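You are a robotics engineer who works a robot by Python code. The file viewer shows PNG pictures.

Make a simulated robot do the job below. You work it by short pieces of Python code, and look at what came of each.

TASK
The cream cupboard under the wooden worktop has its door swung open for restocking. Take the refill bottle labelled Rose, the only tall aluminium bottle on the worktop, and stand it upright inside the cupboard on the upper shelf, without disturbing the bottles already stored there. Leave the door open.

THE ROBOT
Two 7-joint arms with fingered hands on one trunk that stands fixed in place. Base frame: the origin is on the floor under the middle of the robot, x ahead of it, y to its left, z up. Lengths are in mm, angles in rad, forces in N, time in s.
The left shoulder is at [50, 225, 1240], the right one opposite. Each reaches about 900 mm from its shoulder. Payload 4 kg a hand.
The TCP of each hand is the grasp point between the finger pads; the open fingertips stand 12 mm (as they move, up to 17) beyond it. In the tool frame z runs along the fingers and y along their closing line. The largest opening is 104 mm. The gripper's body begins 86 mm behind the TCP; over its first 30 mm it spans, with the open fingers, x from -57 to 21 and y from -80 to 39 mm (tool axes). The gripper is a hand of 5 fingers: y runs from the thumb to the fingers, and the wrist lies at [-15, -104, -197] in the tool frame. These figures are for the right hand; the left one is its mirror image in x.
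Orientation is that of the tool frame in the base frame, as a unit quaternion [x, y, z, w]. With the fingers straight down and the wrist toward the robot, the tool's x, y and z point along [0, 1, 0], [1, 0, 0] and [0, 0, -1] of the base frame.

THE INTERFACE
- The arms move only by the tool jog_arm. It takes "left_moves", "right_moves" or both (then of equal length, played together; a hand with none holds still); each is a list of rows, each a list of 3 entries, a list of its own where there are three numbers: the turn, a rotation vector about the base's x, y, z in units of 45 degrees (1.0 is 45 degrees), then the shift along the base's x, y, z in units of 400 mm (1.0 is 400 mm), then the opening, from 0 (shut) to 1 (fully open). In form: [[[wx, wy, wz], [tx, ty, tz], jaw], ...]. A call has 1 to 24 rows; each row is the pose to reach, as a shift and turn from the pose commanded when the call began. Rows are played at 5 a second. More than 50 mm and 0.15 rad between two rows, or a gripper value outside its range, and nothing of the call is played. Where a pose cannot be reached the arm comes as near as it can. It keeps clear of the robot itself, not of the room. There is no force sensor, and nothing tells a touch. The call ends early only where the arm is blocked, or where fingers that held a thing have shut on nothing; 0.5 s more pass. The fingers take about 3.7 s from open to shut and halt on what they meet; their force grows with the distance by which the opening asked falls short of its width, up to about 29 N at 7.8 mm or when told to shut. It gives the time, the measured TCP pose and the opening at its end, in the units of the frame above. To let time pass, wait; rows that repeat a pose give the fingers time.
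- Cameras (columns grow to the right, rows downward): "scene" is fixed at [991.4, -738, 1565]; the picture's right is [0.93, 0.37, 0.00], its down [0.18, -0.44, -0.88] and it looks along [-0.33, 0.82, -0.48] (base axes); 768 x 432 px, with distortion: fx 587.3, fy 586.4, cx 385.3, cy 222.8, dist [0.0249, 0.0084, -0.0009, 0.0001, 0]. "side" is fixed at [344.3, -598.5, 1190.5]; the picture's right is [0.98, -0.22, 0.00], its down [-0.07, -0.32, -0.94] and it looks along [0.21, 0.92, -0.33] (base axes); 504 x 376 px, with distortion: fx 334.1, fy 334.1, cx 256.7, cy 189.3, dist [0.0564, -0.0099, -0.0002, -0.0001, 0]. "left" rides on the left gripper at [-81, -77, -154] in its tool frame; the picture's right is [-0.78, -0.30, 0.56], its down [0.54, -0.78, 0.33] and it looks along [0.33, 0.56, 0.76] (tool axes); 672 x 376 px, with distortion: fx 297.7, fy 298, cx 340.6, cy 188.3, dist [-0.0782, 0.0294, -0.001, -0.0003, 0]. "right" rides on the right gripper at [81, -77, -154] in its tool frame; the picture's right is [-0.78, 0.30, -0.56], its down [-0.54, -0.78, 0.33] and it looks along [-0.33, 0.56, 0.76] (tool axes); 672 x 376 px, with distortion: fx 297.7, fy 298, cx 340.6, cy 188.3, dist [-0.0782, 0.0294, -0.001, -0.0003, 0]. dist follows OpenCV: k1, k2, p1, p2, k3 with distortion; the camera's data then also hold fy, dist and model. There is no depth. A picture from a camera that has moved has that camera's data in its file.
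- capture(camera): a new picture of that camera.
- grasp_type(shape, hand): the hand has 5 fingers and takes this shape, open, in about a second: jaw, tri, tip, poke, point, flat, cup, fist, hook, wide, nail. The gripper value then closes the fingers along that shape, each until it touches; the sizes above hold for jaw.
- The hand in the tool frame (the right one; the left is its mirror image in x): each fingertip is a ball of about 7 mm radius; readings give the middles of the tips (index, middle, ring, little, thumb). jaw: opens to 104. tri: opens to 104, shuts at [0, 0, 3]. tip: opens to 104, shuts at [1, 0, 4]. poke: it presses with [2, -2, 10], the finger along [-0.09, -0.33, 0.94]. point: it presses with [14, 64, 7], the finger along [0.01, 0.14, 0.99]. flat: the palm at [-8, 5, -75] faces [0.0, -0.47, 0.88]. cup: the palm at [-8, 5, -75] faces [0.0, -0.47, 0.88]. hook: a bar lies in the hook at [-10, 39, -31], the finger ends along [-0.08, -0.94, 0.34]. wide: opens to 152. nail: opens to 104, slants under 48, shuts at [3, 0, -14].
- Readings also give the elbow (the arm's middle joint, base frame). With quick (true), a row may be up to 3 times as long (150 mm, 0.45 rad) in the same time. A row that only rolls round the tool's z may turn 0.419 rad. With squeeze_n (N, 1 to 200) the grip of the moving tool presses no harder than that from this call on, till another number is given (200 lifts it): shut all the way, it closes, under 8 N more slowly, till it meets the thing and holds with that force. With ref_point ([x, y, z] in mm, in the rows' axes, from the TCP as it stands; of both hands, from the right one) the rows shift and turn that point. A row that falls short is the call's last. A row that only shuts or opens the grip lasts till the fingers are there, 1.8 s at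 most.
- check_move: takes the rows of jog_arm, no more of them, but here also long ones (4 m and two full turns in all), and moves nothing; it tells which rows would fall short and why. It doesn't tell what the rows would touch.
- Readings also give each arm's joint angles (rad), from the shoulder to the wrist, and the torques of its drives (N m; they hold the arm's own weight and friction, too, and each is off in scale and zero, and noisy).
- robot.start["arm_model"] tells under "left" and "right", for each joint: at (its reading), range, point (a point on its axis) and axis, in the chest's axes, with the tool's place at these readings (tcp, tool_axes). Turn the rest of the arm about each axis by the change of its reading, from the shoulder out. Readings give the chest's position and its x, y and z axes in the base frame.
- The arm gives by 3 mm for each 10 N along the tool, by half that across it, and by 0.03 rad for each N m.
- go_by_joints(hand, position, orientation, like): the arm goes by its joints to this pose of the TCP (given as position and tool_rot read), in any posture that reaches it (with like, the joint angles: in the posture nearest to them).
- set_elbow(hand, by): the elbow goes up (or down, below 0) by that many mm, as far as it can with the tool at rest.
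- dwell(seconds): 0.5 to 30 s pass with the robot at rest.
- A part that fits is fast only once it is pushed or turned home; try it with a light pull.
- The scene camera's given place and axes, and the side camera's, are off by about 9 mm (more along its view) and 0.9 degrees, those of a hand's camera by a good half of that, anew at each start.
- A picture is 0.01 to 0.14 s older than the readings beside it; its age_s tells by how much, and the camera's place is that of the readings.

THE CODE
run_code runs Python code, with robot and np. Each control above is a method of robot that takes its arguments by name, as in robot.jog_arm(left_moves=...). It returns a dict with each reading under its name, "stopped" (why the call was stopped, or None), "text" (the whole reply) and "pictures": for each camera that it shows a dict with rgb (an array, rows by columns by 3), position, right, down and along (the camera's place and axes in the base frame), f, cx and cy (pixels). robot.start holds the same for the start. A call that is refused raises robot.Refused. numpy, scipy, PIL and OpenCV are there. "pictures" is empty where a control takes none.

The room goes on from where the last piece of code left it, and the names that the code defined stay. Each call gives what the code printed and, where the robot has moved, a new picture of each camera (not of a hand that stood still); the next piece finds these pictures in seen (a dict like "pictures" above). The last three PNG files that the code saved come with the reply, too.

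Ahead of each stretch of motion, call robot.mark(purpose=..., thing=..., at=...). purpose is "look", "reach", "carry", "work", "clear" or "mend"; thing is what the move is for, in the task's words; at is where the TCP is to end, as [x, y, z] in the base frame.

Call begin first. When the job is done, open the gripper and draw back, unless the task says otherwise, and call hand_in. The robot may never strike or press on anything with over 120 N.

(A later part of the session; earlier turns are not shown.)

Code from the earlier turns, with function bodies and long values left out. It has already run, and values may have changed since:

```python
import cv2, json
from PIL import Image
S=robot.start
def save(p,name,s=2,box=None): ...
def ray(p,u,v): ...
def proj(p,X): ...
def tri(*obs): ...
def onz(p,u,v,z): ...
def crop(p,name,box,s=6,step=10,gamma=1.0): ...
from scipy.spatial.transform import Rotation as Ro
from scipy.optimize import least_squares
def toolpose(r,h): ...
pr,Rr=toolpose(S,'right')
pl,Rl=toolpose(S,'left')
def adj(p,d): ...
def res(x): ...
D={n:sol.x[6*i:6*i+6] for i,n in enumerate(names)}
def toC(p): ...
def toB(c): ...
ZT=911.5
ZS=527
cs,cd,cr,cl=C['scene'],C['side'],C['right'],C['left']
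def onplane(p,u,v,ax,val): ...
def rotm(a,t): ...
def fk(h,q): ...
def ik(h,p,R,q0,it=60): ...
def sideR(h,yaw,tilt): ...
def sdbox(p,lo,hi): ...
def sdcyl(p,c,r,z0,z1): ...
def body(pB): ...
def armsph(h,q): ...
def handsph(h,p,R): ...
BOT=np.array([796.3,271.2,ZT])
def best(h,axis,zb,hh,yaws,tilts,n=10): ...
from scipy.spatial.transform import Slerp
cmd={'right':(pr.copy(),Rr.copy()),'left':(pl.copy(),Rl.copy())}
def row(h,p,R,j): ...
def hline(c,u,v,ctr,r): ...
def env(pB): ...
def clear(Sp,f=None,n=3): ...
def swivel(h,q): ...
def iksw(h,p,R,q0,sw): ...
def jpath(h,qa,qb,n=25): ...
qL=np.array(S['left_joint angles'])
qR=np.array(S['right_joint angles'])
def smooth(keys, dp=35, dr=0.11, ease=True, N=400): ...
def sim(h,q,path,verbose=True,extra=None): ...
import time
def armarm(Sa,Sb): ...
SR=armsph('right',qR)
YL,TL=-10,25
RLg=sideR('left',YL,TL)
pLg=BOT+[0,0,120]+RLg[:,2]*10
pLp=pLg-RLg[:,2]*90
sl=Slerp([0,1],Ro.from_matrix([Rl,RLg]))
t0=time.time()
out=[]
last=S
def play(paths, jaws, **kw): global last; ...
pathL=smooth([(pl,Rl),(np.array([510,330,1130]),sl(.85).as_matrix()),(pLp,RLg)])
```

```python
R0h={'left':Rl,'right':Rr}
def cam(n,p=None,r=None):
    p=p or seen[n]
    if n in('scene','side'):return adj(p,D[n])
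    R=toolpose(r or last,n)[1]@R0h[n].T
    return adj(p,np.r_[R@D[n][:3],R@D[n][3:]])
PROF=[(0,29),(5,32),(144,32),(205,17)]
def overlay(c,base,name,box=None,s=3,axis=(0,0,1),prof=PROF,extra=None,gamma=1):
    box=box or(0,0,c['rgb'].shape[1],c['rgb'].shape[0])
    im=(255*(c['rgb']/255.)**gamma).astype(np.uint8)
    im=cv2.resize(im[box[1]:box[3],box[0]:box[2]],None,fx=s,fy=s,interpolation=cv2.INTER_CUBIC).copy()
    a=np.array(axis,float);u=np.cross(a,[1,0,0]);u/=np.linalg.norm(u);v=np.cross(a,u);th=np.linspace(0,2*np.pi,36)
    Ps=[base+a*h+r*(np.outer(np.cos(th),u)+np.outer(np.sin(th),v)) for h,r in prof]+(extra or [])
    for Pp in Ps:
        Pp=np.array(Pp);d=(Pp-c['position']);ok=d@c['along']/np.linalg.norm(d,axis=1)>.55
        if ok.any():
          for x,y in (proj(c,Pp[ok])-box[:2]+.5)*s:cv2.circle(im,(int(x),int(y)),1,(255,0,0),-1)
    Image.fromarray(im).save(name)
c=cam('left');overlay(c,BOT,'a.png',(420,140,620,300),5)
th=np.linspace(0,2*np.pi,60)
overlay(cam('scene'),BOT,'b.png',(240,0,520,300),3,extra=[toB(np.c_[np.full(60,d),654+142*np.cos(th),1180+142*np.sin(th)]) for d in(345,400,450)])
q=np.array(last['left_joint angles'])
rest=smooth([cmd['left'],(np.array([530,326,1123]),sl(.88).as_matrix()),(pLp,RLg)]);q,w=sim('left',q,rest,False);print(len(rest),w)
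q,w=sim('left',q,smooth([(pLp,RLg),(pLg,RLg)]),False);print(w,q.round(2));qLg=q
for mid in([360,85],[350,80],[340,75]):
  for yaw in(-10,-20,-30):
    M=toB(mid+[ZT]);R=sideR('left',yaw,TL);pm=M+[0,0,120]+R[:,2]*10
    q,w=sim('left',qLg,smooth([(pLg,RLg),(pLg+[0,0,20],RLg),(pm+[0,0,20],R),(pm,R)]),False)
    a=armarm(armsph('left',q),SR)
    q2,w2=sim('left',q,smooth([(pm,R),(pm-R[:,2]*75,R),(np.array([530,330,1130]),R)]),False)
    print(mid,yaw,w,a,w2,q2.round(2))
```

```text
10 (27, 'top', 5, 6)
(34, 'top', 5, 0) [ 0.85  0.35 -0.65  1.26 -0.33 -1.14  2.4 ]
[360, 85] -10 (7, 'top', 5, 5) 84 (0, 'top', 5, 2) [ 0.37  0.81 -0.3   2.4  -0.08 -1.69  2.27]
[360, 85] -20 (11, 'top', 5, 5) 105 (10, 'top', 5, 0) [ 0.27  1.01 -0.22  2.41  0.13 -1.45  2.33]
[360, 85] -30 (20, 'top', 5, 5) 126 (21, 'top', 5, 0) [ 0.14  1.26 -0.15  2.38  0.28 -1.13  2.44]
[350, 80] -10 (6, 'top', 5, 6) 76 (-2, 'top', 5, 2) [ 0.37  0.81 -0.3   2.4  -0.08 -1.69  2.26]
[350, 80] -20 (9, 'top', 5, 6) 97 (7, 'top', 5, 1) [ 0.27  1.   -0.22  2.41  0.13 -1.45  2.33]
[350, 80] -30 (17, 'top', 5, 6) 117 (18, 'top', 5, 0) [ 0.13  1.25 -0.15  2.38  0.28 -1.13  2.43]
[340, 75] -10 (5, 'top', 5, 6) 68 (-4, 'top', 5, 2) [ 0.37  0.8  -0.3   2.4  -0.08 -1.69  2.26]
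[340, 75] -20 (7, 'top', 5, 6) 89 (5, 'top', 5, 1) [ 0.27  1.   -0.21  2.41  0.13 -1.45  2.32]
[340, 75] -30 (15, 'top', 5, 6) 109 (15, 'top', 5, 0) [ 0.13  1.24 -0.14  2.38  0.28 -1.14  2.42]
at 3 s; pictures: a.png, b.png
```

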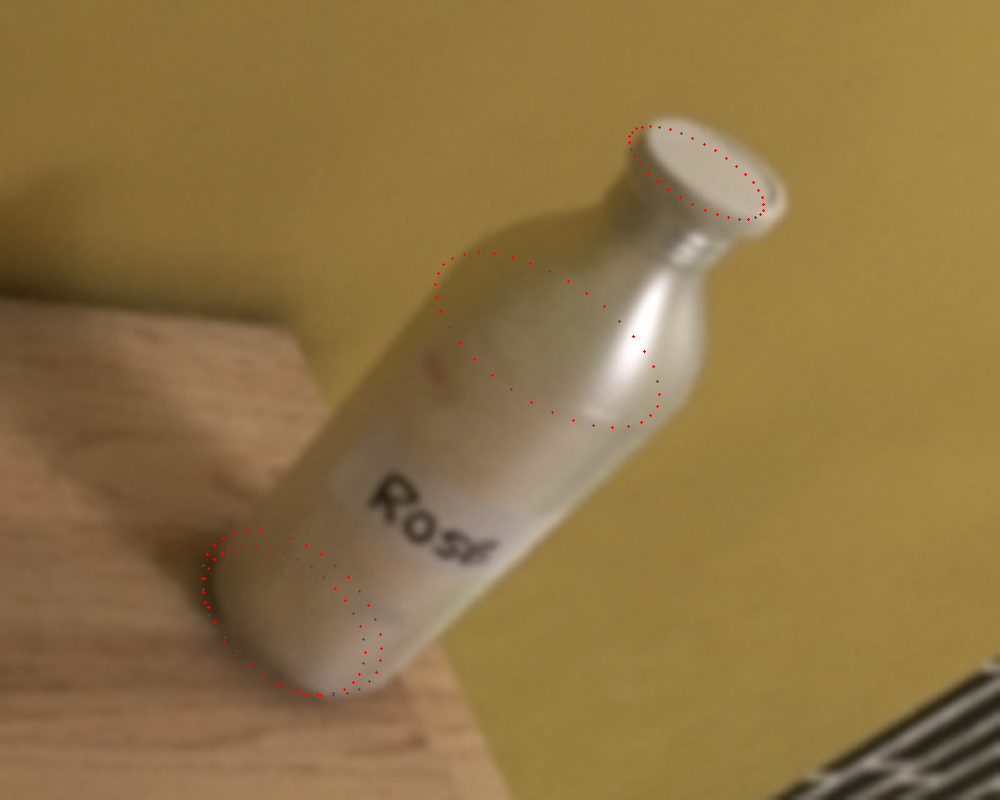

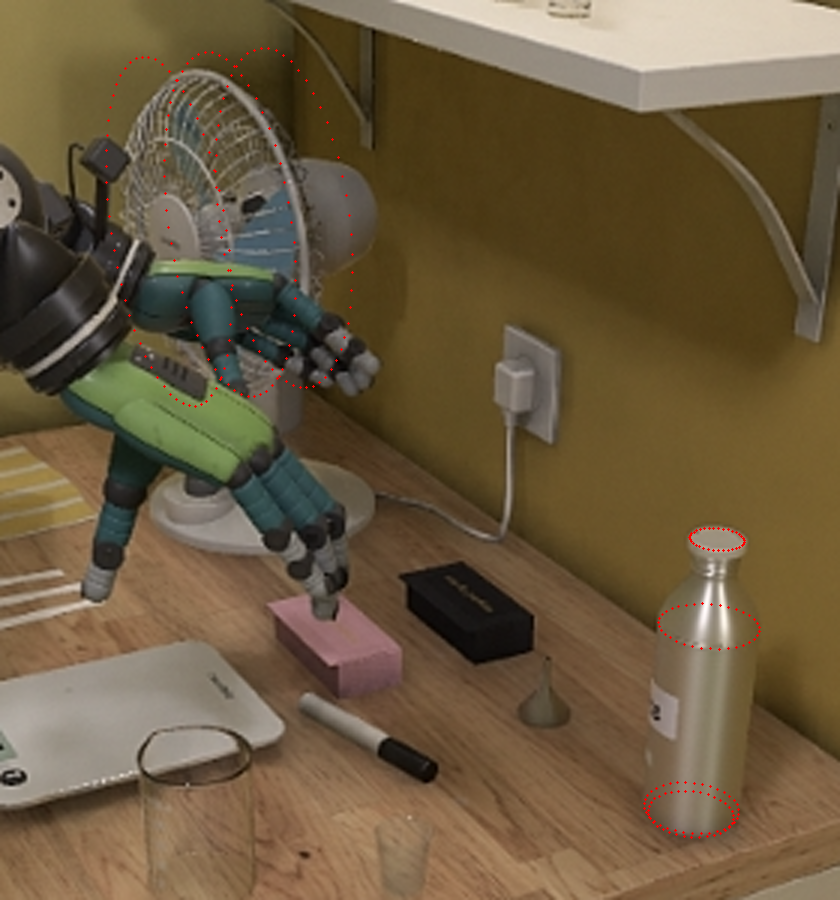

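```python
def armsph(h,q):
    p,R,P,A=fk(h,q);L=[]
    for t in np.linspace(.3,1,6):L.append((*(P[1]+(P[3]-P[1])*t),52 if t<1 else 57))
    for t in np.linspace(.1,1,9):L.append((*(P[3]+(P[5]-P[3])*t),54 if t<.45 else 47))
    for t in (40,70,100):L.append((*(P[5]+R@np.array([0,.6,.8])*t),42))
    return np.vstack([np.array(L),handsph(h,p,R)])
TR=22;HR=122;DEP=10
def rp(d,l,zb,yaw,tl=None):
    R=sideR('right',yaw,tl or TR);return toB([d,l,zb+HR])+R[:,2]*DEP,R
Rt=sideR('right',0,TR)
BS=np.array([[*(Rt.T@np.array([0,0,h-HR])-[0,0,DEP]),r] for h,r in((32,32),(70,32),(110,32),(145,32),(190,19))]+[[*(Rt.T@np.array([27*np.cos(a),27*np.sin(a),5-HR])-[0,0,DEP]),5] for a in np.arange(8)*np.pi/4])
YG=85
g=rp(360,85,ZT,YG);pre=(g[0]-g[1][:,2]*80,g[1])
pa=smooth([(pr,Rr),pre]);q,w=sim('right',qR,pa,False);print(len(pa),w,q.round(2),swivel('right',q))
q,w=sim('right',q,smooth([pre,g]),False);print(w,q.round(2),swivel('right',q));qRg=q
keys=[g,rp(350,80,ZT+55,YG),rp(270,45,ZT+80,YG+2),rp(130,15,ZT+80,YG+8),rp(-10,60,ZT+50,YG+15),rp(-75,125,ZT-30,YG+15),rp(-85,180,ZT-170,YG+2),rp(-80,205,ZS+70,80),rp(-20,212,ZS+22,80),rp(128,215,ZS+15,80),rp(128,215,ZS,80)]
pa=smooth(keys,dp=38);q,w=sim('right',qRg,pa,True,BS)
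```

```text
13 (74, 'beaker', 17, 12) [ 0.89  0.11 -0.8   1.3   0.76 -0.62  1.27] 38.594755078018224
(36, 'beaker', 13, 3) [ 0.92 -0.07 -0.84  1.07  0.67 -0.51  1.27] 35.309814235789325
0 [ 366.6   89.8 1048.5] [ 0.93 -0.07 -0.82  1.1   0.66 -0.55  1.29] 0 sw 35 el [ 338. -187. 1044.] [(18, 'top', 36), (48, 'cup', 36)] [(49, 'chest', 0)]
1 [ 357.8   85.4 1084.4] [ 0.96 -0.04 -0.8   1.18  0.65 -0.64  1.33] 0 sw 35 el [ 344. -196. 1052.] [(43, 'cup', 44), (54, 'top', 36)] [(54, 'chest', 0)]
2 [ 328.1   71.6 1101.3] [ 0.95  0.04 -0.78  1.3   0.7  -0.7   1.33] 0 sw 37 el [ 344. -225. 1049.] [(28, 'cup', 44), (71, 'top', 36)] [(62, 'chest', 0)]
3 [ 294.3   57.1 1108.6] [ 0.93  0.13 -0.77  1.41  0.77 -0.74  1.31] 0 sw 38 el [ 338. -258. 1043.] [(32, 'cup', 43), (78, 'top', 36)] [(71, 'chest', 0)]
4 [ 259.1   44.4 1109.8] [ 0.9   0.23 -0.75  1.5   0.85 -0.76  1.27] 0 sw 40 el [ 329. -291. 1038.] [(34, 'cup', 41), (65, 'beaker', 43)] [(79, 'chest', 0)]
5 [ 223.2   33.6 1109.8] [ 0.87  0.33 -0.73  1.59  0.95 -0.77  1.22] 0 sw 42 el [ 316. -324. 1035.] [(35, 'cup', 41), (51, 'beaker', 43)] [(88, 'chest', 0)]
6 [ 186.6   25.4 1109.8] [ 0.84  0.42 -0.7   1.66  1.05 -0.78  1.17] 0 sw 44 el [ 301. -356. 1034.] [(46, 'beaker', 42), (55, 'cup', 41)] [(96, 'chest', 0)]
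7 [ 149.4   21.3 1109.8] [ 0.8   0.51 -0.67  1.74  1.16 -0.78  1.11] 0 sw 46 el [ 283. -387. 1034.] [(46, 'beaker', 42), (80, 'top', 36)] [(105, 'chest', 0)]
8 [ 112.1   23.7 1108.5] [ 0.74  0.61 -0.63  1.82  1.26 -0.79  1.06] 0 sw 48 el [ 261. -415. 1034.] [(54, 'beaker', 36), (78, 'top', 36)] [(113, 'chest', 0)]
9 [  75.6   30.8 1103.6] [ 0.68  0.7  -0.59  1.9   1.36 -0.78  0.99] 0 sw 51 el [ 236. -441. 1035.] [(64, 'beaker', 41), (73, 'top', 36)] [(120, 'chest', 0)]
10 [  40.7   41.9 1095.8] [ 0.59  0.78 -0.55  1.97  1.45 -0.76  0.92] 0 sw 54 el [ 207. -464. 1037.] [(66, 'top', 36), (80, 'beaker', 36)] [(127, 'chest', 0)]
11 [   8.4   57.7 1085.4] [ 0.49  0.86 -0.5   2.05  1.52 -0.73  0.87] 0 sw 57 el [ 176. -484. 1041.] [(55, 'top', 36), (88, 'ceil', 48)] [(134, 'chest', 0)]
12 [ -17.8   79.8 1070.5] [ 0.37  0.93 -0.47  2.15  1.52 -0.66  0.86] 0 sw 61 el [ 144. -501. 1046.] [(40, 'top', 47), (80, 'door', 46)] [(140, 'chest', 0)]
13 [ -39.6  100.9 1048.6] [ 0.24  0.99 -0.45  2.21  1.52 -0.58  0.82] 0 sw 65 el [ 114. -513. 1051.] [(22, 'top', 48), (64, 'door', 46)] [(145, 'chest', 0)]
14 [ -58.2  120.  1022.3] [ 0.1   1.03 -0.44  2.25  1.53 -0.5   0.75] 0 sw 69 el [  87. -521. 1056.] [(27, 'top', 48), (55, 'door', 46)] [(148, 'chest', 0)]
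15 [-71.8 135.9 991.3] [-0.01  1.04 -0.44  2.26  1.54 -0.42  0.64] 0 sw 71 el [  66. -523. 1055.] [(41, 'top', 36), (59, 'door', 46)] [(149, 'chest', 0)]
16 [-77.8 150.9 957.5] [-0.11  1.01 -0.47  2.25  1.43 -0.33  0.64] 0 sw 72 el [  47. -517. 1047.] [(31, 'top', 31), (54, 'door', 28)] [(147, 'chest', 0)]
17 [-79.2 165.3 923. ] [-0.22  0.93 -0.48  2.23  1.22 -0.27  0.72] 0 sw 68 el [  20. -500. 1024.] [(24, 'top', 29), (38, 'door', 25)] [(139, 'chest', 0)]
18 [-78.5 177.9 887.7] [-0.32  0.81 -0.46  2.19  1.08 -0.24  0.72] 0 sw 61 el [ -11. -472.  999.] [(22, 'top', 29), (40, 'door', 25)] [(127, 'chest', 0)]
19 [-77.5 187.4 851.4] [-0.36  0.74 -0.51  2.11  1.03 -0.16  0.68] 0 sw 56 el [ -26. -455.  986.] [(28, 'top', 29), (51, 'door', 25)] [(119, 'chest', 0)]
20 [-77.6 194.1 814.5] [-0.34  0.72 -0.59  2.01  1.03 -0.05  0.64] 0 sw 56 el [ -25. -447.  980.] [(55, 'top', 39), (59, 'door', 25)] [(116, 'chest', 0)]
21 [-77.7 199.7 777.5] [-0.3   0.71 -0.7   1.9   1.03  0.08  0.63] 0 sw 56 el [ -16. -443.  973.] [(65, 'top', 40), (66, 'door', 25)] [(114, 'chest', 0)]
22 [-76.  205.2 740.4] [-0.24  0.69 -0.82  1.77  1.    0.2   0.67] 0 sw 56 el [  -2. -435.  964.] [(73, 'door', 25), (81, 'top', 40)] [(110, 'chest', 0)]
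23 [-67.2 211.5 704.9] [-0.16  0.64 -0.92  1.63  0.96  0.3   0.73] 0 sw 55 el [  17. -421.  951.] [(80, 'door', 25), (101, 'top', 40)] [(104, 'chest', 0)]
24 [-40.5 214.6 679.2] [-0.08  0.56 -0.99  1.5   0.93  0.33  0.76] 0 sw 49 el [  38. -396.  934.] [(83, 'door', 25), (92, 'shelf', 48)] [(93, 'chest', 0)]
25 [ -5.8 217.1 666.7] [-0.02  0.47 -1.01  1.4   0.92  0.32  0.77] 0 sw 42 el [  56. -368.  920.] [(55, 'shelf', 48), (85, 'door', 25)] [(81, 'chest', 0)]
26 [ 31.7 218.6 664.9] [ 0.03  0.38 -1.    1.33  0.92  0.28  0.75] 0 sw 35 el [  71. -339.  909.] [(25, 'shelf', 48), (87, 'door', 25)] [(68, 'chest', 0)]
27 [ 69.1 219.3 664.3] [ 0.08  0.3  -0.99  1.25  0.92  0.25  0.74] 0 sw 31 el [  88. -311.  902.] [(19, 'shelf', 41), (69, 'top', 18)] [(56, 'chest', 0)]
28 [106.6 219.6 663.7] [ 0.14  0.21 -1.    1.16  0.92  0.24  0.74] 0 sw 28 el [ 109. -281.  899.] [(18, 'shelf', 36), (44, 'b3', 29)] [(43, 'chest', 0)]
29 [136.  219.7 660.3] [ 0.2   0.14 -1.03  1.05  0.92  0.26  0.76] 0 sw 28 el [ 131. -257.  900.] [(15, 'shelf', 36), (24, 'b3', 29)] [(32, 'chest', 0)]
30 [136.  219.7 645.3] [ 0.24  0.13 -1.1   0.96  0.91  0.33  0.84] 0 sw 32 el [ 143. -251.  903.] [(0, 'shelf', 36), (24, 'b3', 29)] [(30, 'chest', 0)]
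at 3 s; pictures: none, as the robot has not moved
```

```python
print('far table leg',onz(cr,397,213,0),onz(cr,440,330,0),'green thing',onz(cr,368,268,450))
YL=-15
BOT=np.array([796.3,269.7,ZT])
RLg=sideR('left',YL,TL);pLg=BOT+[0,0,122]+RLg[:,2]*10;pLp=pLg-RLg[:,2]*85
sl=Slerp([0,1],Ro.from_matrix([cmd['left'][1],RLg]))
q=np.array(last['left_joint angles'])
rest=smooth([cmd['left'],(np.array([535,326,1125]),sl(.6).as_matrix()),(pLp,RLg)]);q,w=sim('left',q,rest,False);print(len(rest),w,q.round(2))
ck=robot.check_move(left_moves=[row('left',p,R,1) for p,R in rest])['text'].split('\n')[0];print(ck)
if w[0]>25 and ck.startswith('every'):
    robot.mark(purpose='reach',thing='refill bottle labelled Rose',at=pLg.round().tolist())
    r=play({'left':rest},{'left':1})
```

```text
far table leg [1862.7 -469.4    0. ] [ 1562.7 -1181.4     0. ] green thing [1097.2 -342.8  450. ]
10 (42, 'top', 5, 6) [ 0.7   0.53 -0.56  1.67 -0.19 -1.25  2.26]
every row is in reach
stopped: None t 5.2
left [ 729.9  286.3 1065.7] C [ 445.   112.8 1065.7] err [-0.7 -1.   0.5] 0.008 gap 103.8 q [ 0.695  0.527 -0.557  1.67  -0.19  -1.244  2.253] sw 43 el [258.9, 391.6, 1015.8] [(45, 'top', 5), (64, 'scale', 7), (66, 'funnel', 28)]
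 tq [11.39, 2.76, 6.96, 5.94, -0.93, 0.28, -0.21] tips [[-5.7, 57.9, 2.6], [11.2, 58.7, 4.3], [28.4, 60.1, 0.6], [42.5, 57.1, -18.8], [0.6, -59.2, 2.0]]
{"left joints allow a turn about the tool's z of": [1.571, -3.491]}
at 5 s; pictures: scene, left, side
```

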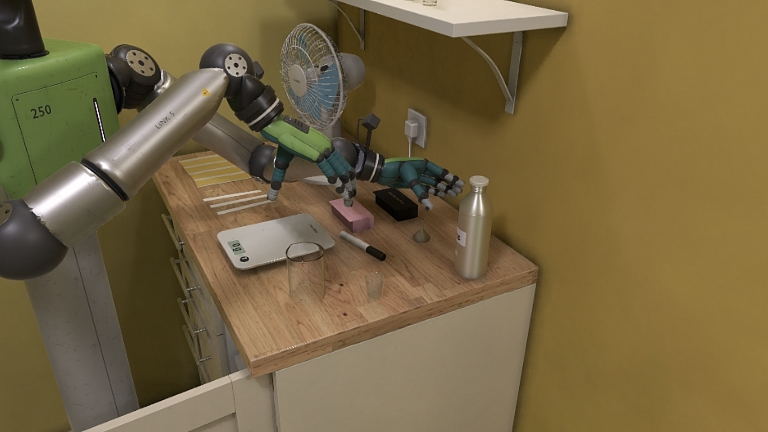

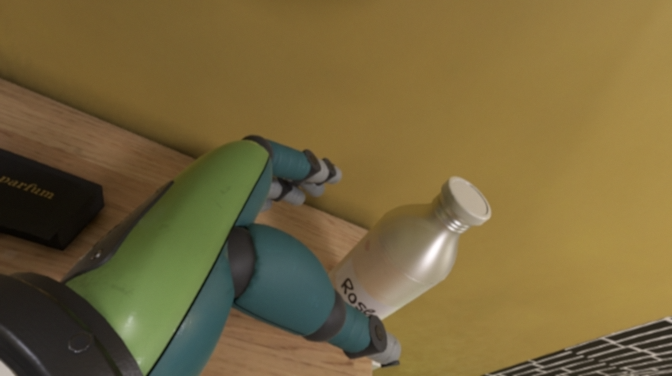

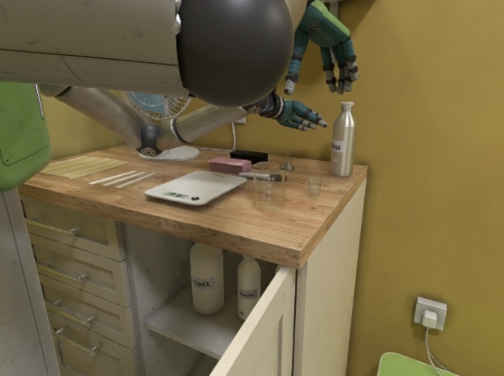

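```python
cL1=c;c=cam('left');p,R=toolpose(last,'left');tp=p+np.array(last['left_fingertips'])@R.T
overlay(c,BOT,'a.png',(280,140,520,376),4,extra=[tp])
overlay(cam('scene'),BOT,'b.png',(360,130,540,300),5,extra=[tp])
overlay(cam('side'),BOT,'c.png',(260,80,380,190),7,extra=[tp])
print(tri((c,469.5,199),(cL1,563,174),(cs,478.6,179.2),(cd,347,102)))
```

```text
(array([ 796.3,  268. , 1118.4]), [1.3, 0.9, 0.7, 2.1])
at 5 s; pictures: a.png, b.png, c.png
```

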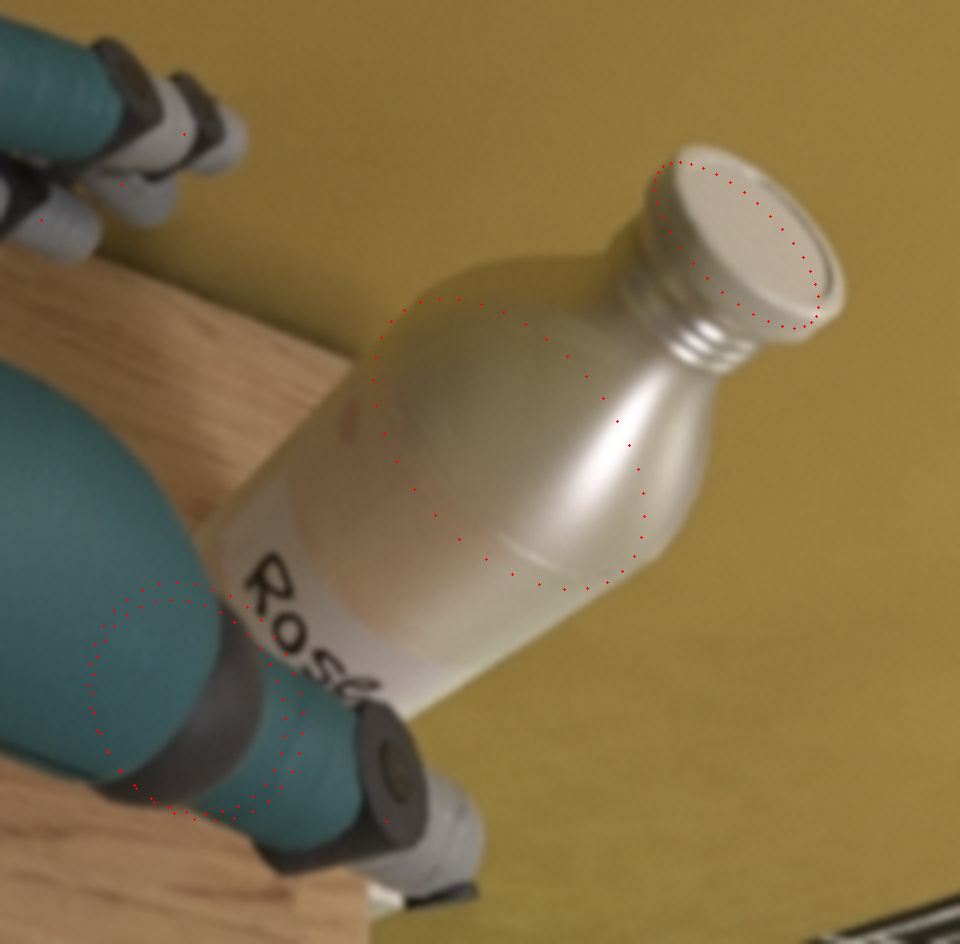

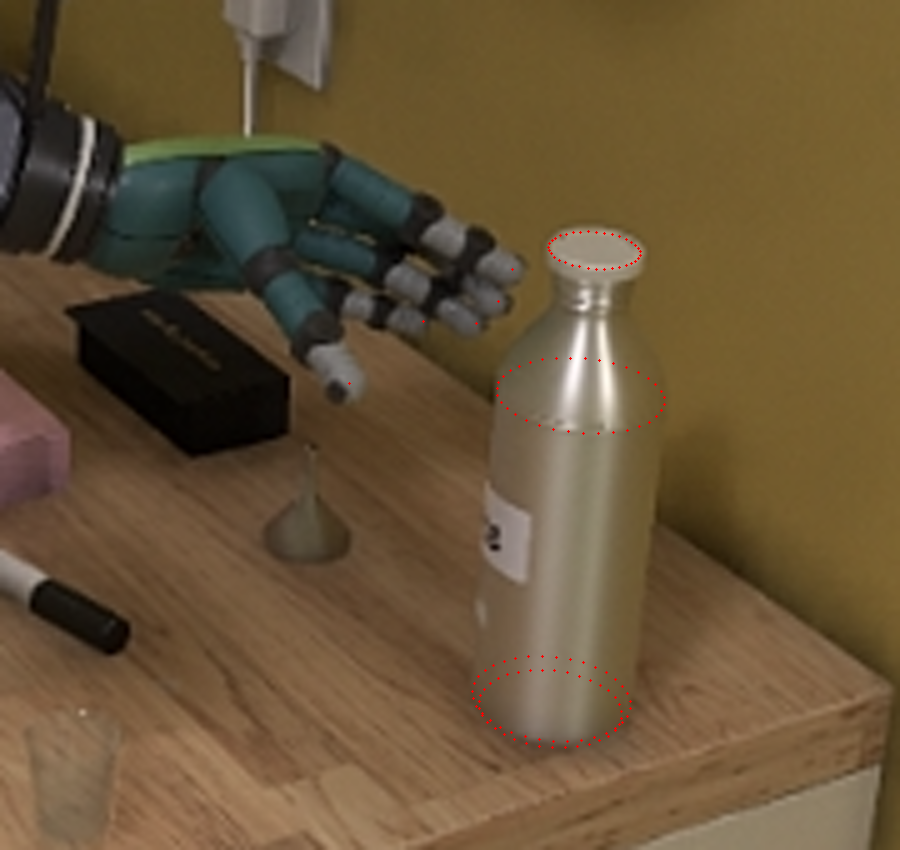

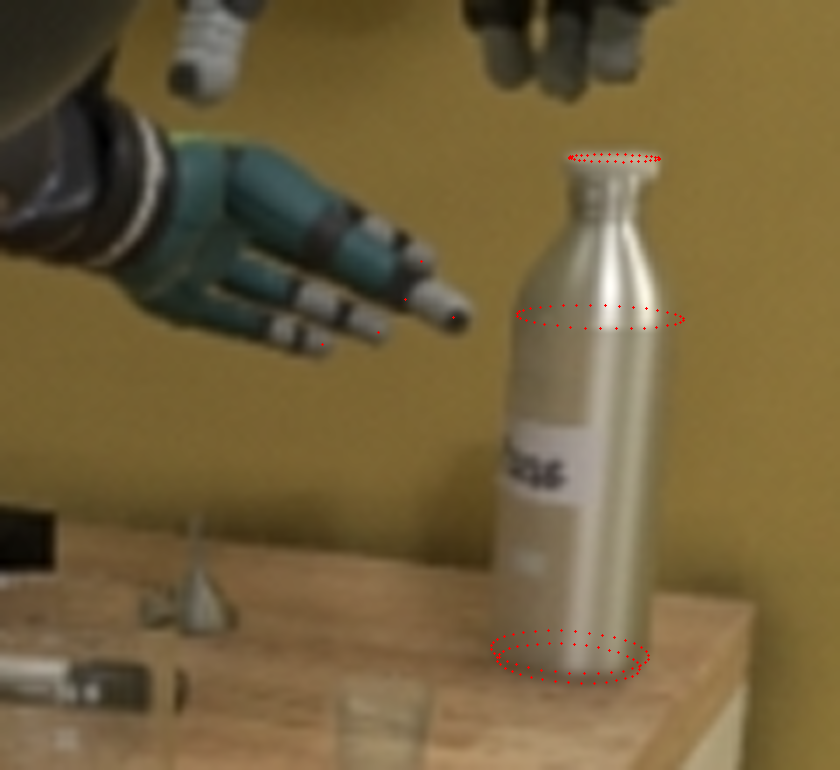

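```python
robot.mark(purpose='reach',thing='refill bottle labelled Rose',at=pLg.round().tolist())
pa=smooth([cmd['left'],(pLg,RLg)],dp=28)
r=play({'left':pa+[pa[-1]]},{'left':[1]*len(pa)+[0]})
```

```text
stopped: None t 9.2
left [ 806.   267.5 1029.2] C [ 479.7   42.5 1029.2] err [ 0.9  0.1 -0.1] 0.007 gap 52.4 q [ 0.822  0.374 -0.616  1.29  -0.283 -1.054  2.314] sw 40 el [300.7, 341.8, 1028.0] [(49, 'scale', 6), (58, 'top', 5), (66, 'wall', 29)]
 tq [13.89, 1.06, 5.03, 6.46, -0.8, 0.34, -0.15] tips [[-6.0, 37.8, 3.4], [10.9, 40.2, 3.7], [28.3, 42.3, 0.1], [40.9, 38.0, -11.1], [-0.8, -28.4, 3.1]]
{"left joints allow a turn about the tool's z of": [1.571, -2.967]}
at 9 s; pictures: scene, left, side
```

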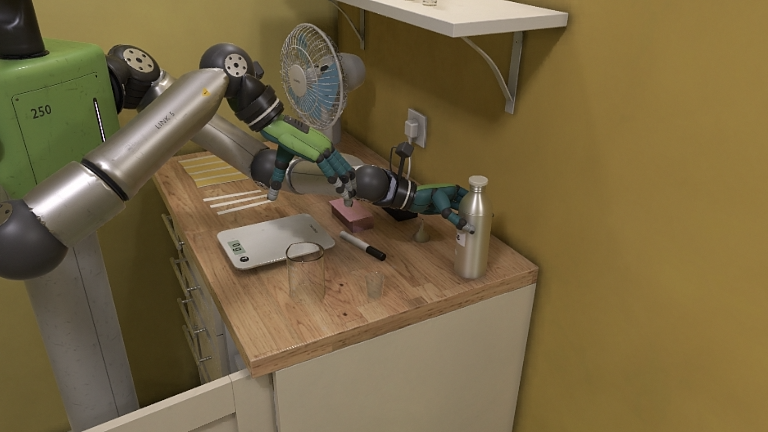

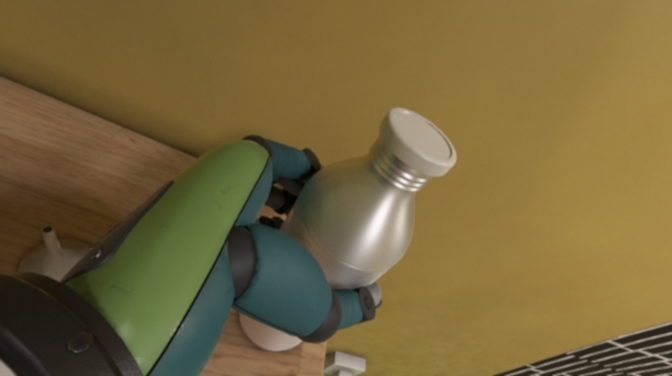

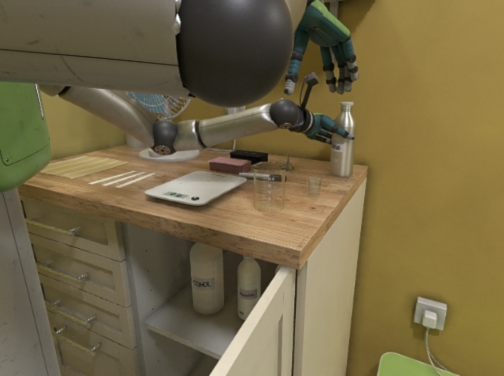

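```python
c=cam('left')
print(tri((c,421.5,136),(cam('scene'),478,178.7),(cam('side'),346.7,102)))
overlay(c,BOT,'a.png',(200,80,480,376),3)
overlay(cam('scene'),BOT,'b.png',(400,160,540,300),6)
overlay(cam('side'),BOT,'c.png',(280,80,380,190),7)
```

```text
(array([ 795.2,  268.8, 1117.9]), [0.9, 0.7, 1.3])
at 9 s; pictures: a.png, b.png, c.png
```

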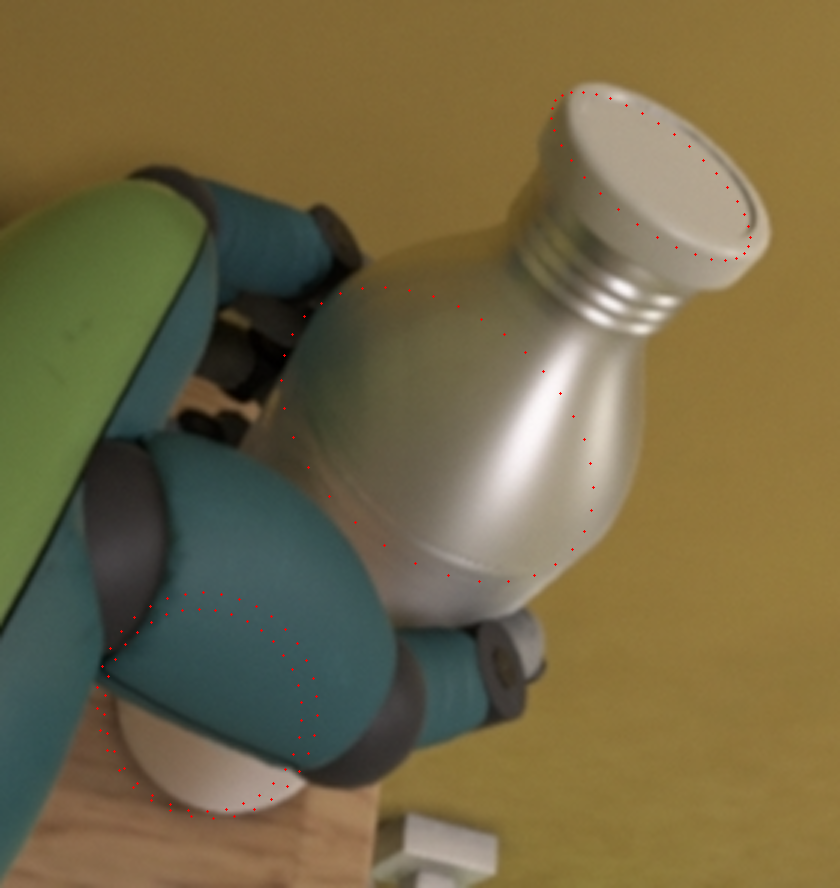

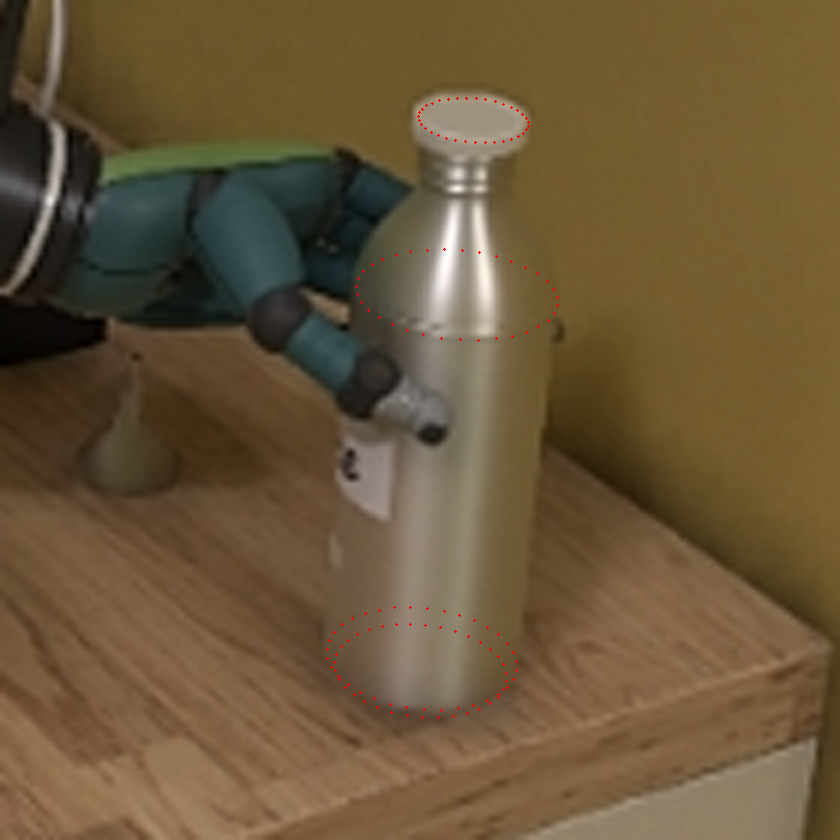

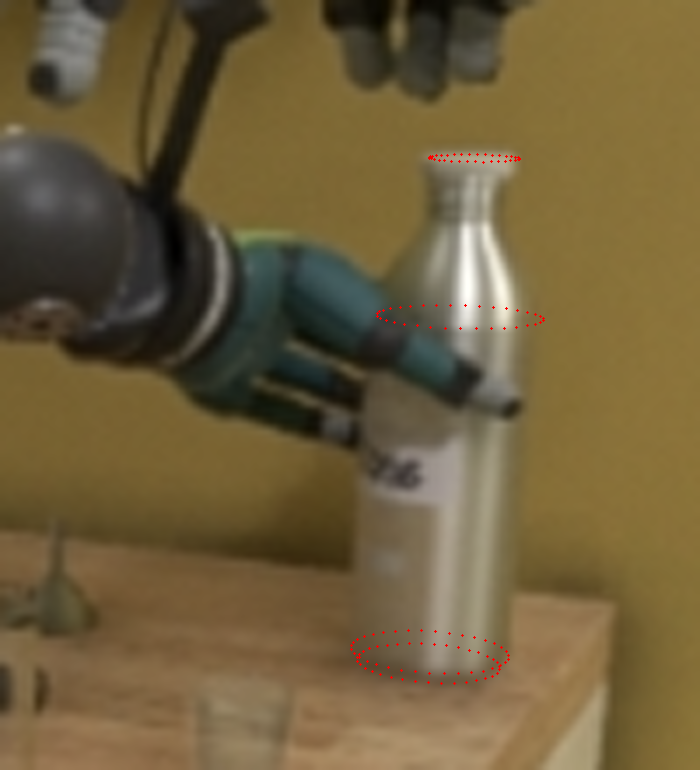

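```python
imG=seen['left']['rgb'].copy()
MID=toB([360,85,ZT]);RLm=sideR('left',-28,TL);pLm=MID+[0,0,122]+RLm[:,2]*10
sl=Slerp([0,1],Ro.from_matrix([RLg,RLm]))
pa=[(pLg+(pLm-pLg)*f+[0,0,z],sl(f).as_matrix()) for f,z in((0,9),(.08,21),(.28,27),(.52,28),(.76,25),(.94,18),(1,9),(1,3),(1,0))]
q,w=sim('left',last['left_joint angles'],pa,False);print(w,armarm(armsph('left',q),armsph('right',qR)))
assert w[0]>20
robot.mark(purpose='carry',thing='refill bottle labelled Rose',at=pLm.round().tolist())
r=play({'left':pa},{'left':0})
```

```text
(25, 'top', 5, 7) 122
stopped: None t 11.4
left [ 703.6  200.5 1047.2] C [ 362.5   77.6 1047.2] err [-0.7  1.4 17.9] 0.026 gap 36.0 q [ 0.628  0.517 -0.632  1.778 -0.162 -1.14   2.224] sw 44 el [244.3, 387.2, 1001.3] [(30, 'top', 5), (50, 'scale', 8), (62, 'ceil', 5)]
 tq [1.36, 1.78, -3.98, -1.28, 1.88, -1.94, -0.41] tips [[-7.0, 19.9, 2.3], [10.9, 24.6, 3.2], [26.6, 34.2, 0.7], [41.8, 40.4, -12.4], [-3.8, -13.6, 0.0]]
{"left joints allow a turn about the tool's z of": [1.222, -2.443]}
at 11 s; pictures: scene, left, side
```

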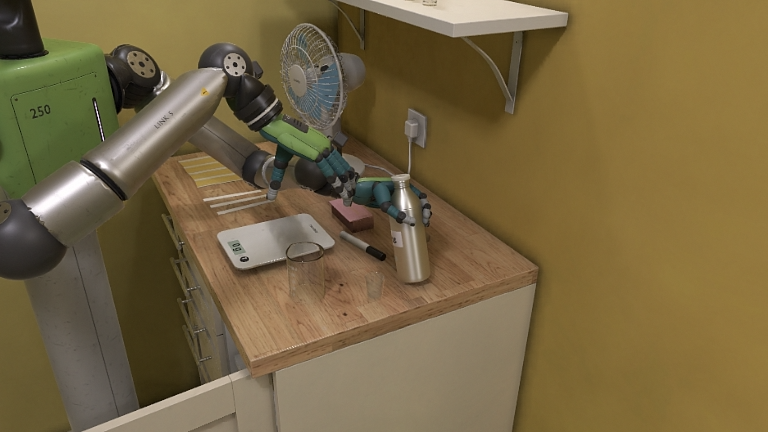

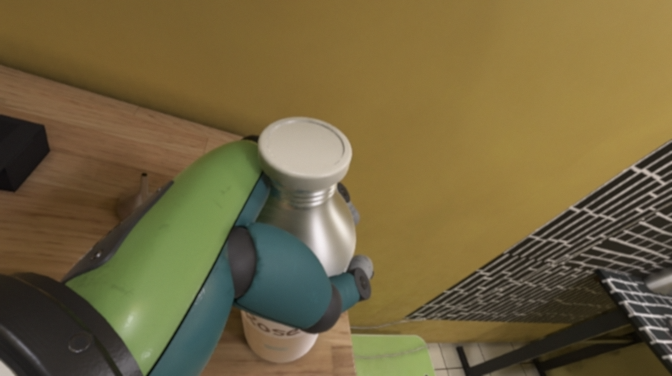

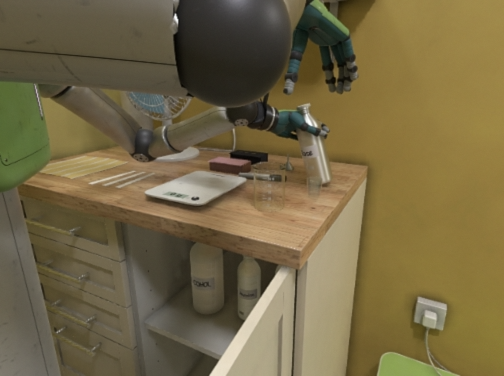

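```python
P1={n:cam(n) for n in('scene','side','left')};r1=last
crop(P1['scene'],'a.png',(340,160,460,300),8)
crop(P1['side'],'b.png',(260,90,360,210),9)
crop(P1['left'],'c.png',(200,100,400,376),4,step=20)
```

```text
at 11 s; pictures: a.png, b.png, c.png
```

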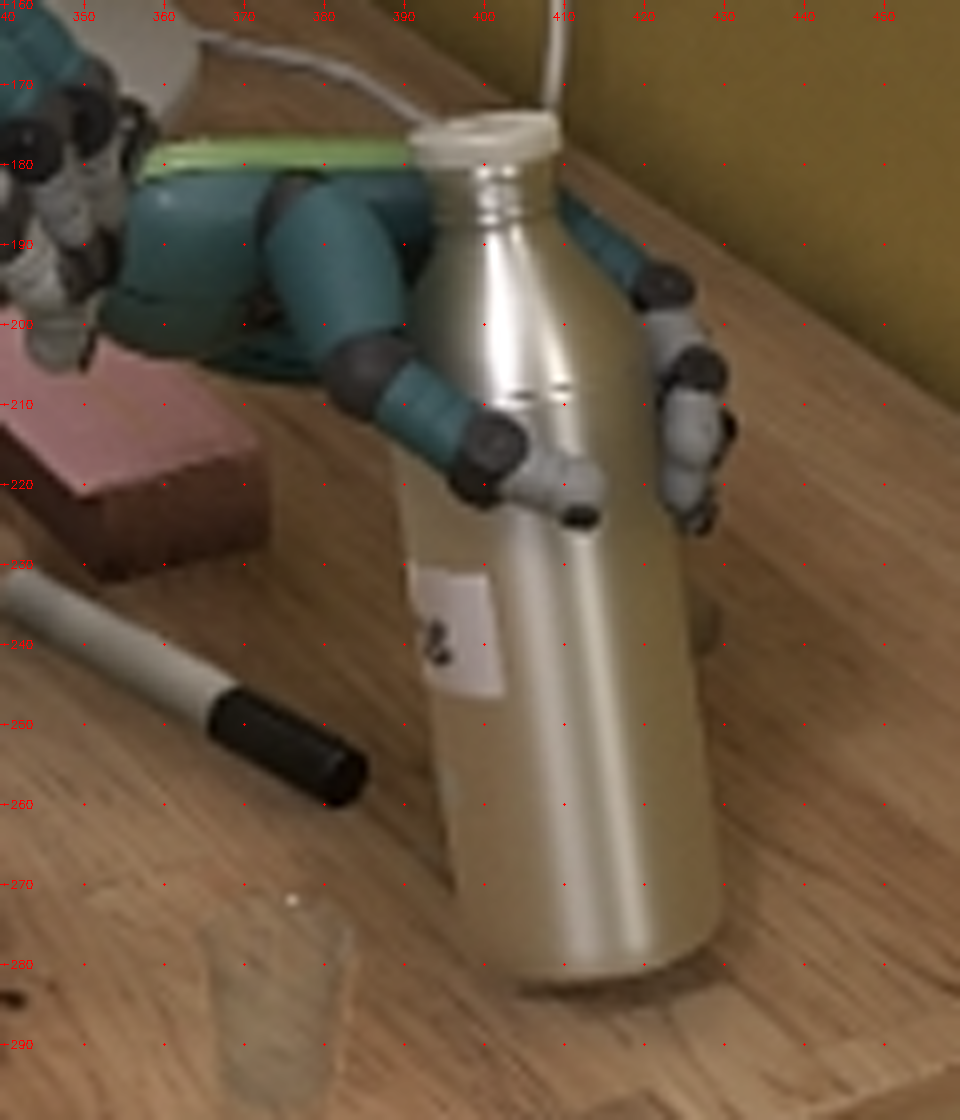

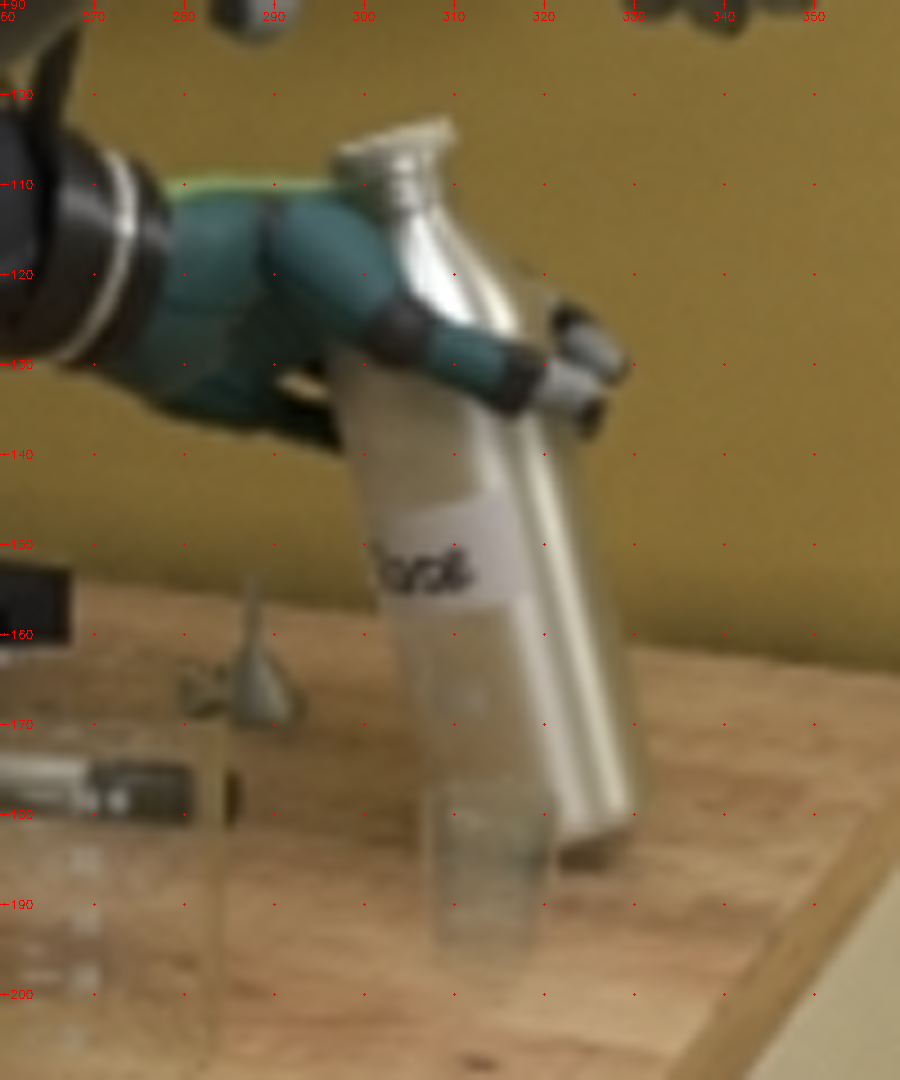

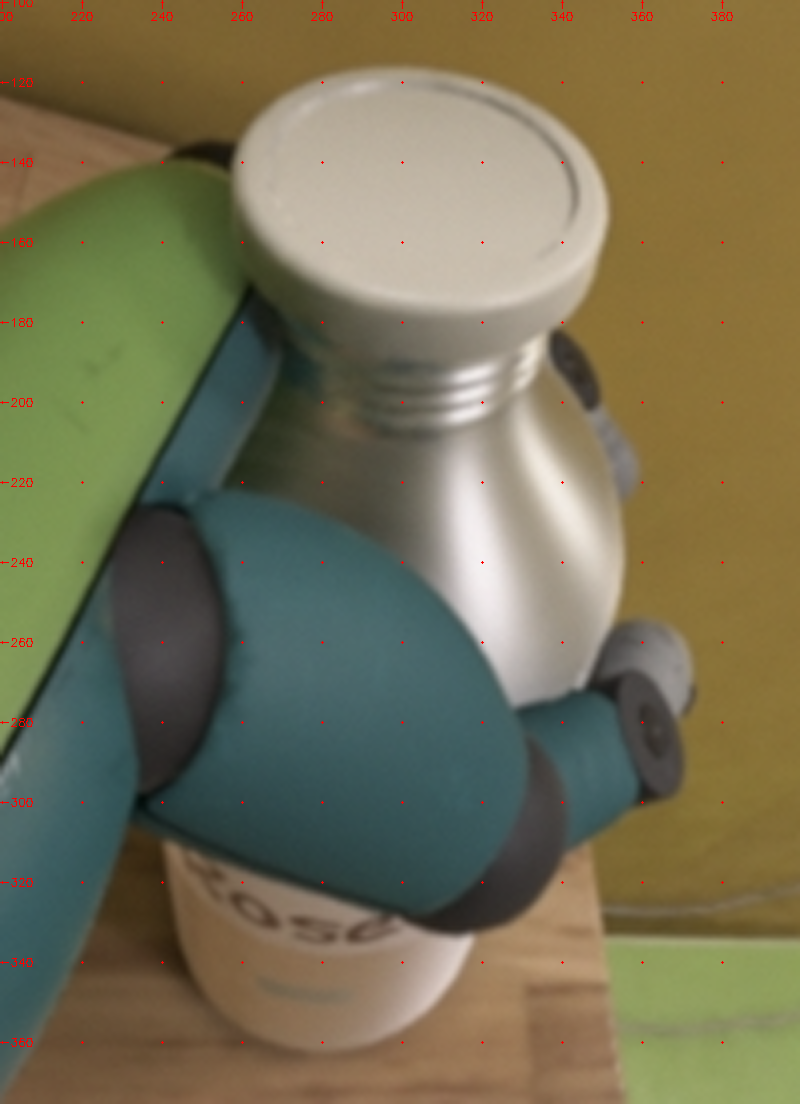

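```python
HB=206.5;RB=31.7
def fitb(Pc,tops,edges,x0):
    def f(x):
        a=np.array([x[3],x[4],1]);a/=np.linalg.norm(a);r=[]
        for n,uv in tops.items():
            o,d=ray(Pc[n],*uv);r+=list(np.cross(x[:3]-o,d))
        for n,L in edges.items():
            for uv in L:
                o,d=ray(Pc[n],*uv);nn=np.cross(d,a);nn/=np.linalg.norm(nn);r.append(abs(nn@(x[:3]-o))-RB)
        return np.array(r)
    s=least_squares(f,x0);a=np.array([s.x[3],s.x[4],1]);a/=np.linalg.norm(a)
    print('res',s.fun.round(1));return s.x[:3]-a*HB,a
base,ax=fitb(P1,{'scene':(400,175.3),'side':(302.7,104.5),'left':(304,146)},{'scene':[(390.3,230),(396.3,270),(425,230),(429.7,270)],'side':[(298.3,140),(306,170),(331.5,178)],'left':[(242,320),(318,333)]},[650,250,1110,-.3,.2])
print('base',base.round(1),toC(base),'axis',ax.round(3),'tilt',np.degrees(np.arccos(ax[2])))
p,R=toolpose(r1,'left');bT=R.T@(base-p);aT=R.T@ax;print('tool',bT.round(1),aT.round(3),'at x=0',(bT+aT*(-bT[0]/aT[0])).round(1),-bT[0]/aT[0])
PROF=[(0,28),(5,31.7),(145,31.7),(HB,17.5)]
overlay(P1['scene'],base,'a.png',(340,160,460,300),6,ax,PROF)
overlay(P1['side'],base,'b.png',(260,90,360,210),7,ax,PROF)
overlay(P1['left'],base,'c.png',(200,100,400,376),3,ax,PROF)
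q=np.array(r1['left_joint angles']);pp,RR,P,A=fk('left',q)
dt=np.array(r1['left_joint torques'])-np.array([10.8,2.8,6.8,6.0,-.9,.28,-.2])
J=np.cross(A,base+[-25,15,-10]-P)/1000;F=np.linalg.lstsq(J,dt,rcond=None)[0];print('F',F.round(1),(J@F-dt).round(1))
```

```text
res [ 0.6  0.1 -0.3  0.1  0.   0.6 -0.6  0.7 -0.3  0.9  0.4  2.4  1.4  0.5
 -0.4 -3.4 -1.1  1.7]
base [701.8 192.5 919.4] [355.2  73.8 919.4] axis [-0.231  0.177  0.957] tilt 16.93840396003713
tool [115.3 -10.7  54.6] [-0.752  0.067 -0.656] at x=0 [  0.   -0.4 -45.9] 153.32821193601006
F [  6.2  -3.8 -22.2] [-2.4 -1.   3.8  0.4 -0.   1.1  0.4]
at 11 s; pictures: a.png, b.png, c.png
```

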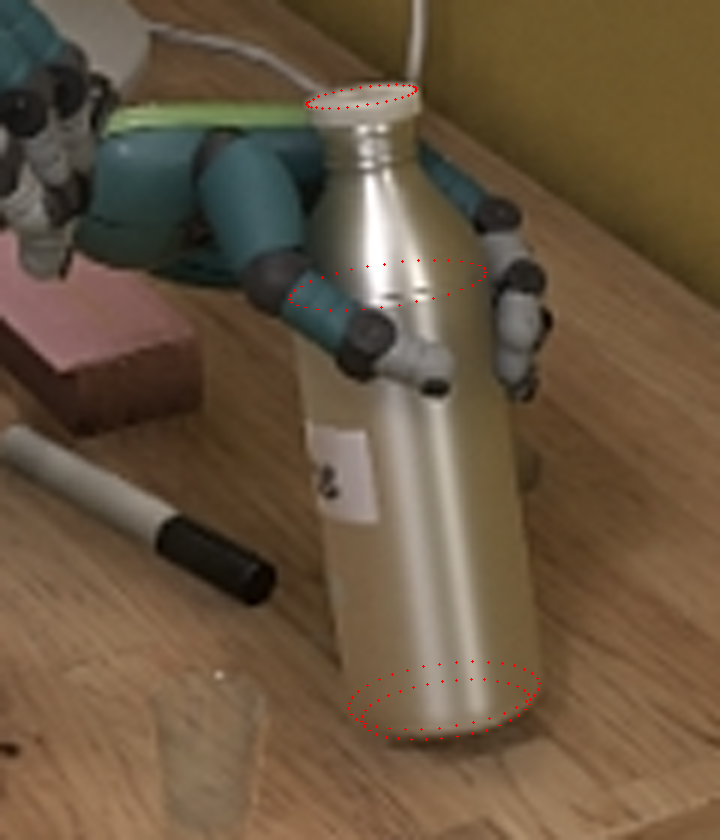

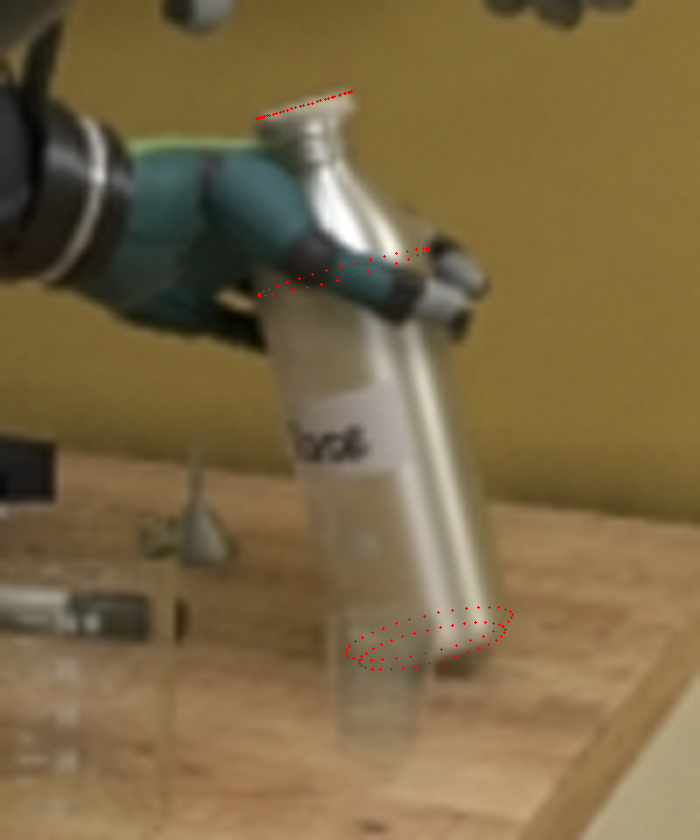

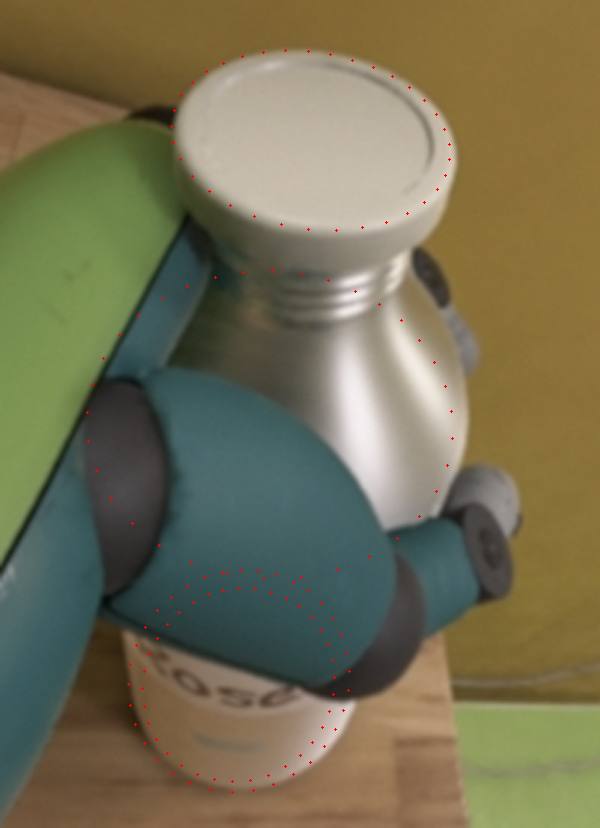

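```python
p,R=toolpose(r1,'left')
rv=np.cross(ax,[0,0,1]);rv=rv/np.linalg.norm(rv)*np.arccos(ax[2])
dn=np.array([0,0,-1.]);dn-=ax*(dn@ax);dn/=np.linalg.norm(dn);piv=base+28*dn;print('pivot',piv)
pa=[]
for f,pre in((.08,7),(.28,3),(.52,2),(.76,2),(.93,2),(1,2)):
    Q=Ro.from_rotvec(rv*f).as_matrix();pa.append((piv+Q@(p-piv)-[0,0,pre],Q@R))
print('new base',toC(piv+Q@(base-piv)))
q,w=sim('left',last['left_joint angles'],pa,False);print(w,armarm(armsph('left',q),armsph('right',qR)))
assert w[0]>20
robot.mark(purpose='mend',thing='refill bottle labelled Rose',at=pa[-1][0].round().tolist())
r=play({'left':pa},{'left':0})
```

```text
pivot [680.57900271 208.80813745 911.27074502]
new base [355.3  72.6 911.3]
(30, 'top', 5, 0) 57
stopped: None t 13.0
left [ 734.   178.2 1033.9] C [ 365.    40.  1033.9] err [-0.2  1.2  1.4] 0.004 gap 35.6 q [ 0.829  0.415 -0.73   1.593 -0.035 -1.339  1.988] sw 45 el [299.6, 354.7, 1029.5] [(58, 'scale', 5), (62, 'top', 5), (71, 'cup', 35)]
 tq [11.78, 1.07, 6.04, 4.73, -0.57, -0.07, -0.36] tips [[-7.0, 19.9, 2.3], [10.3, 22.9, 2.0], [28.3, 32.7, 0.4], [42.8, 40.3, -11.4], [-2.2, -14.4, 0.5]]
{"left joints allow a turn about the tool's z of": [6.283, -2.618]}
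at 13 s; pictures: scene, left, side
```

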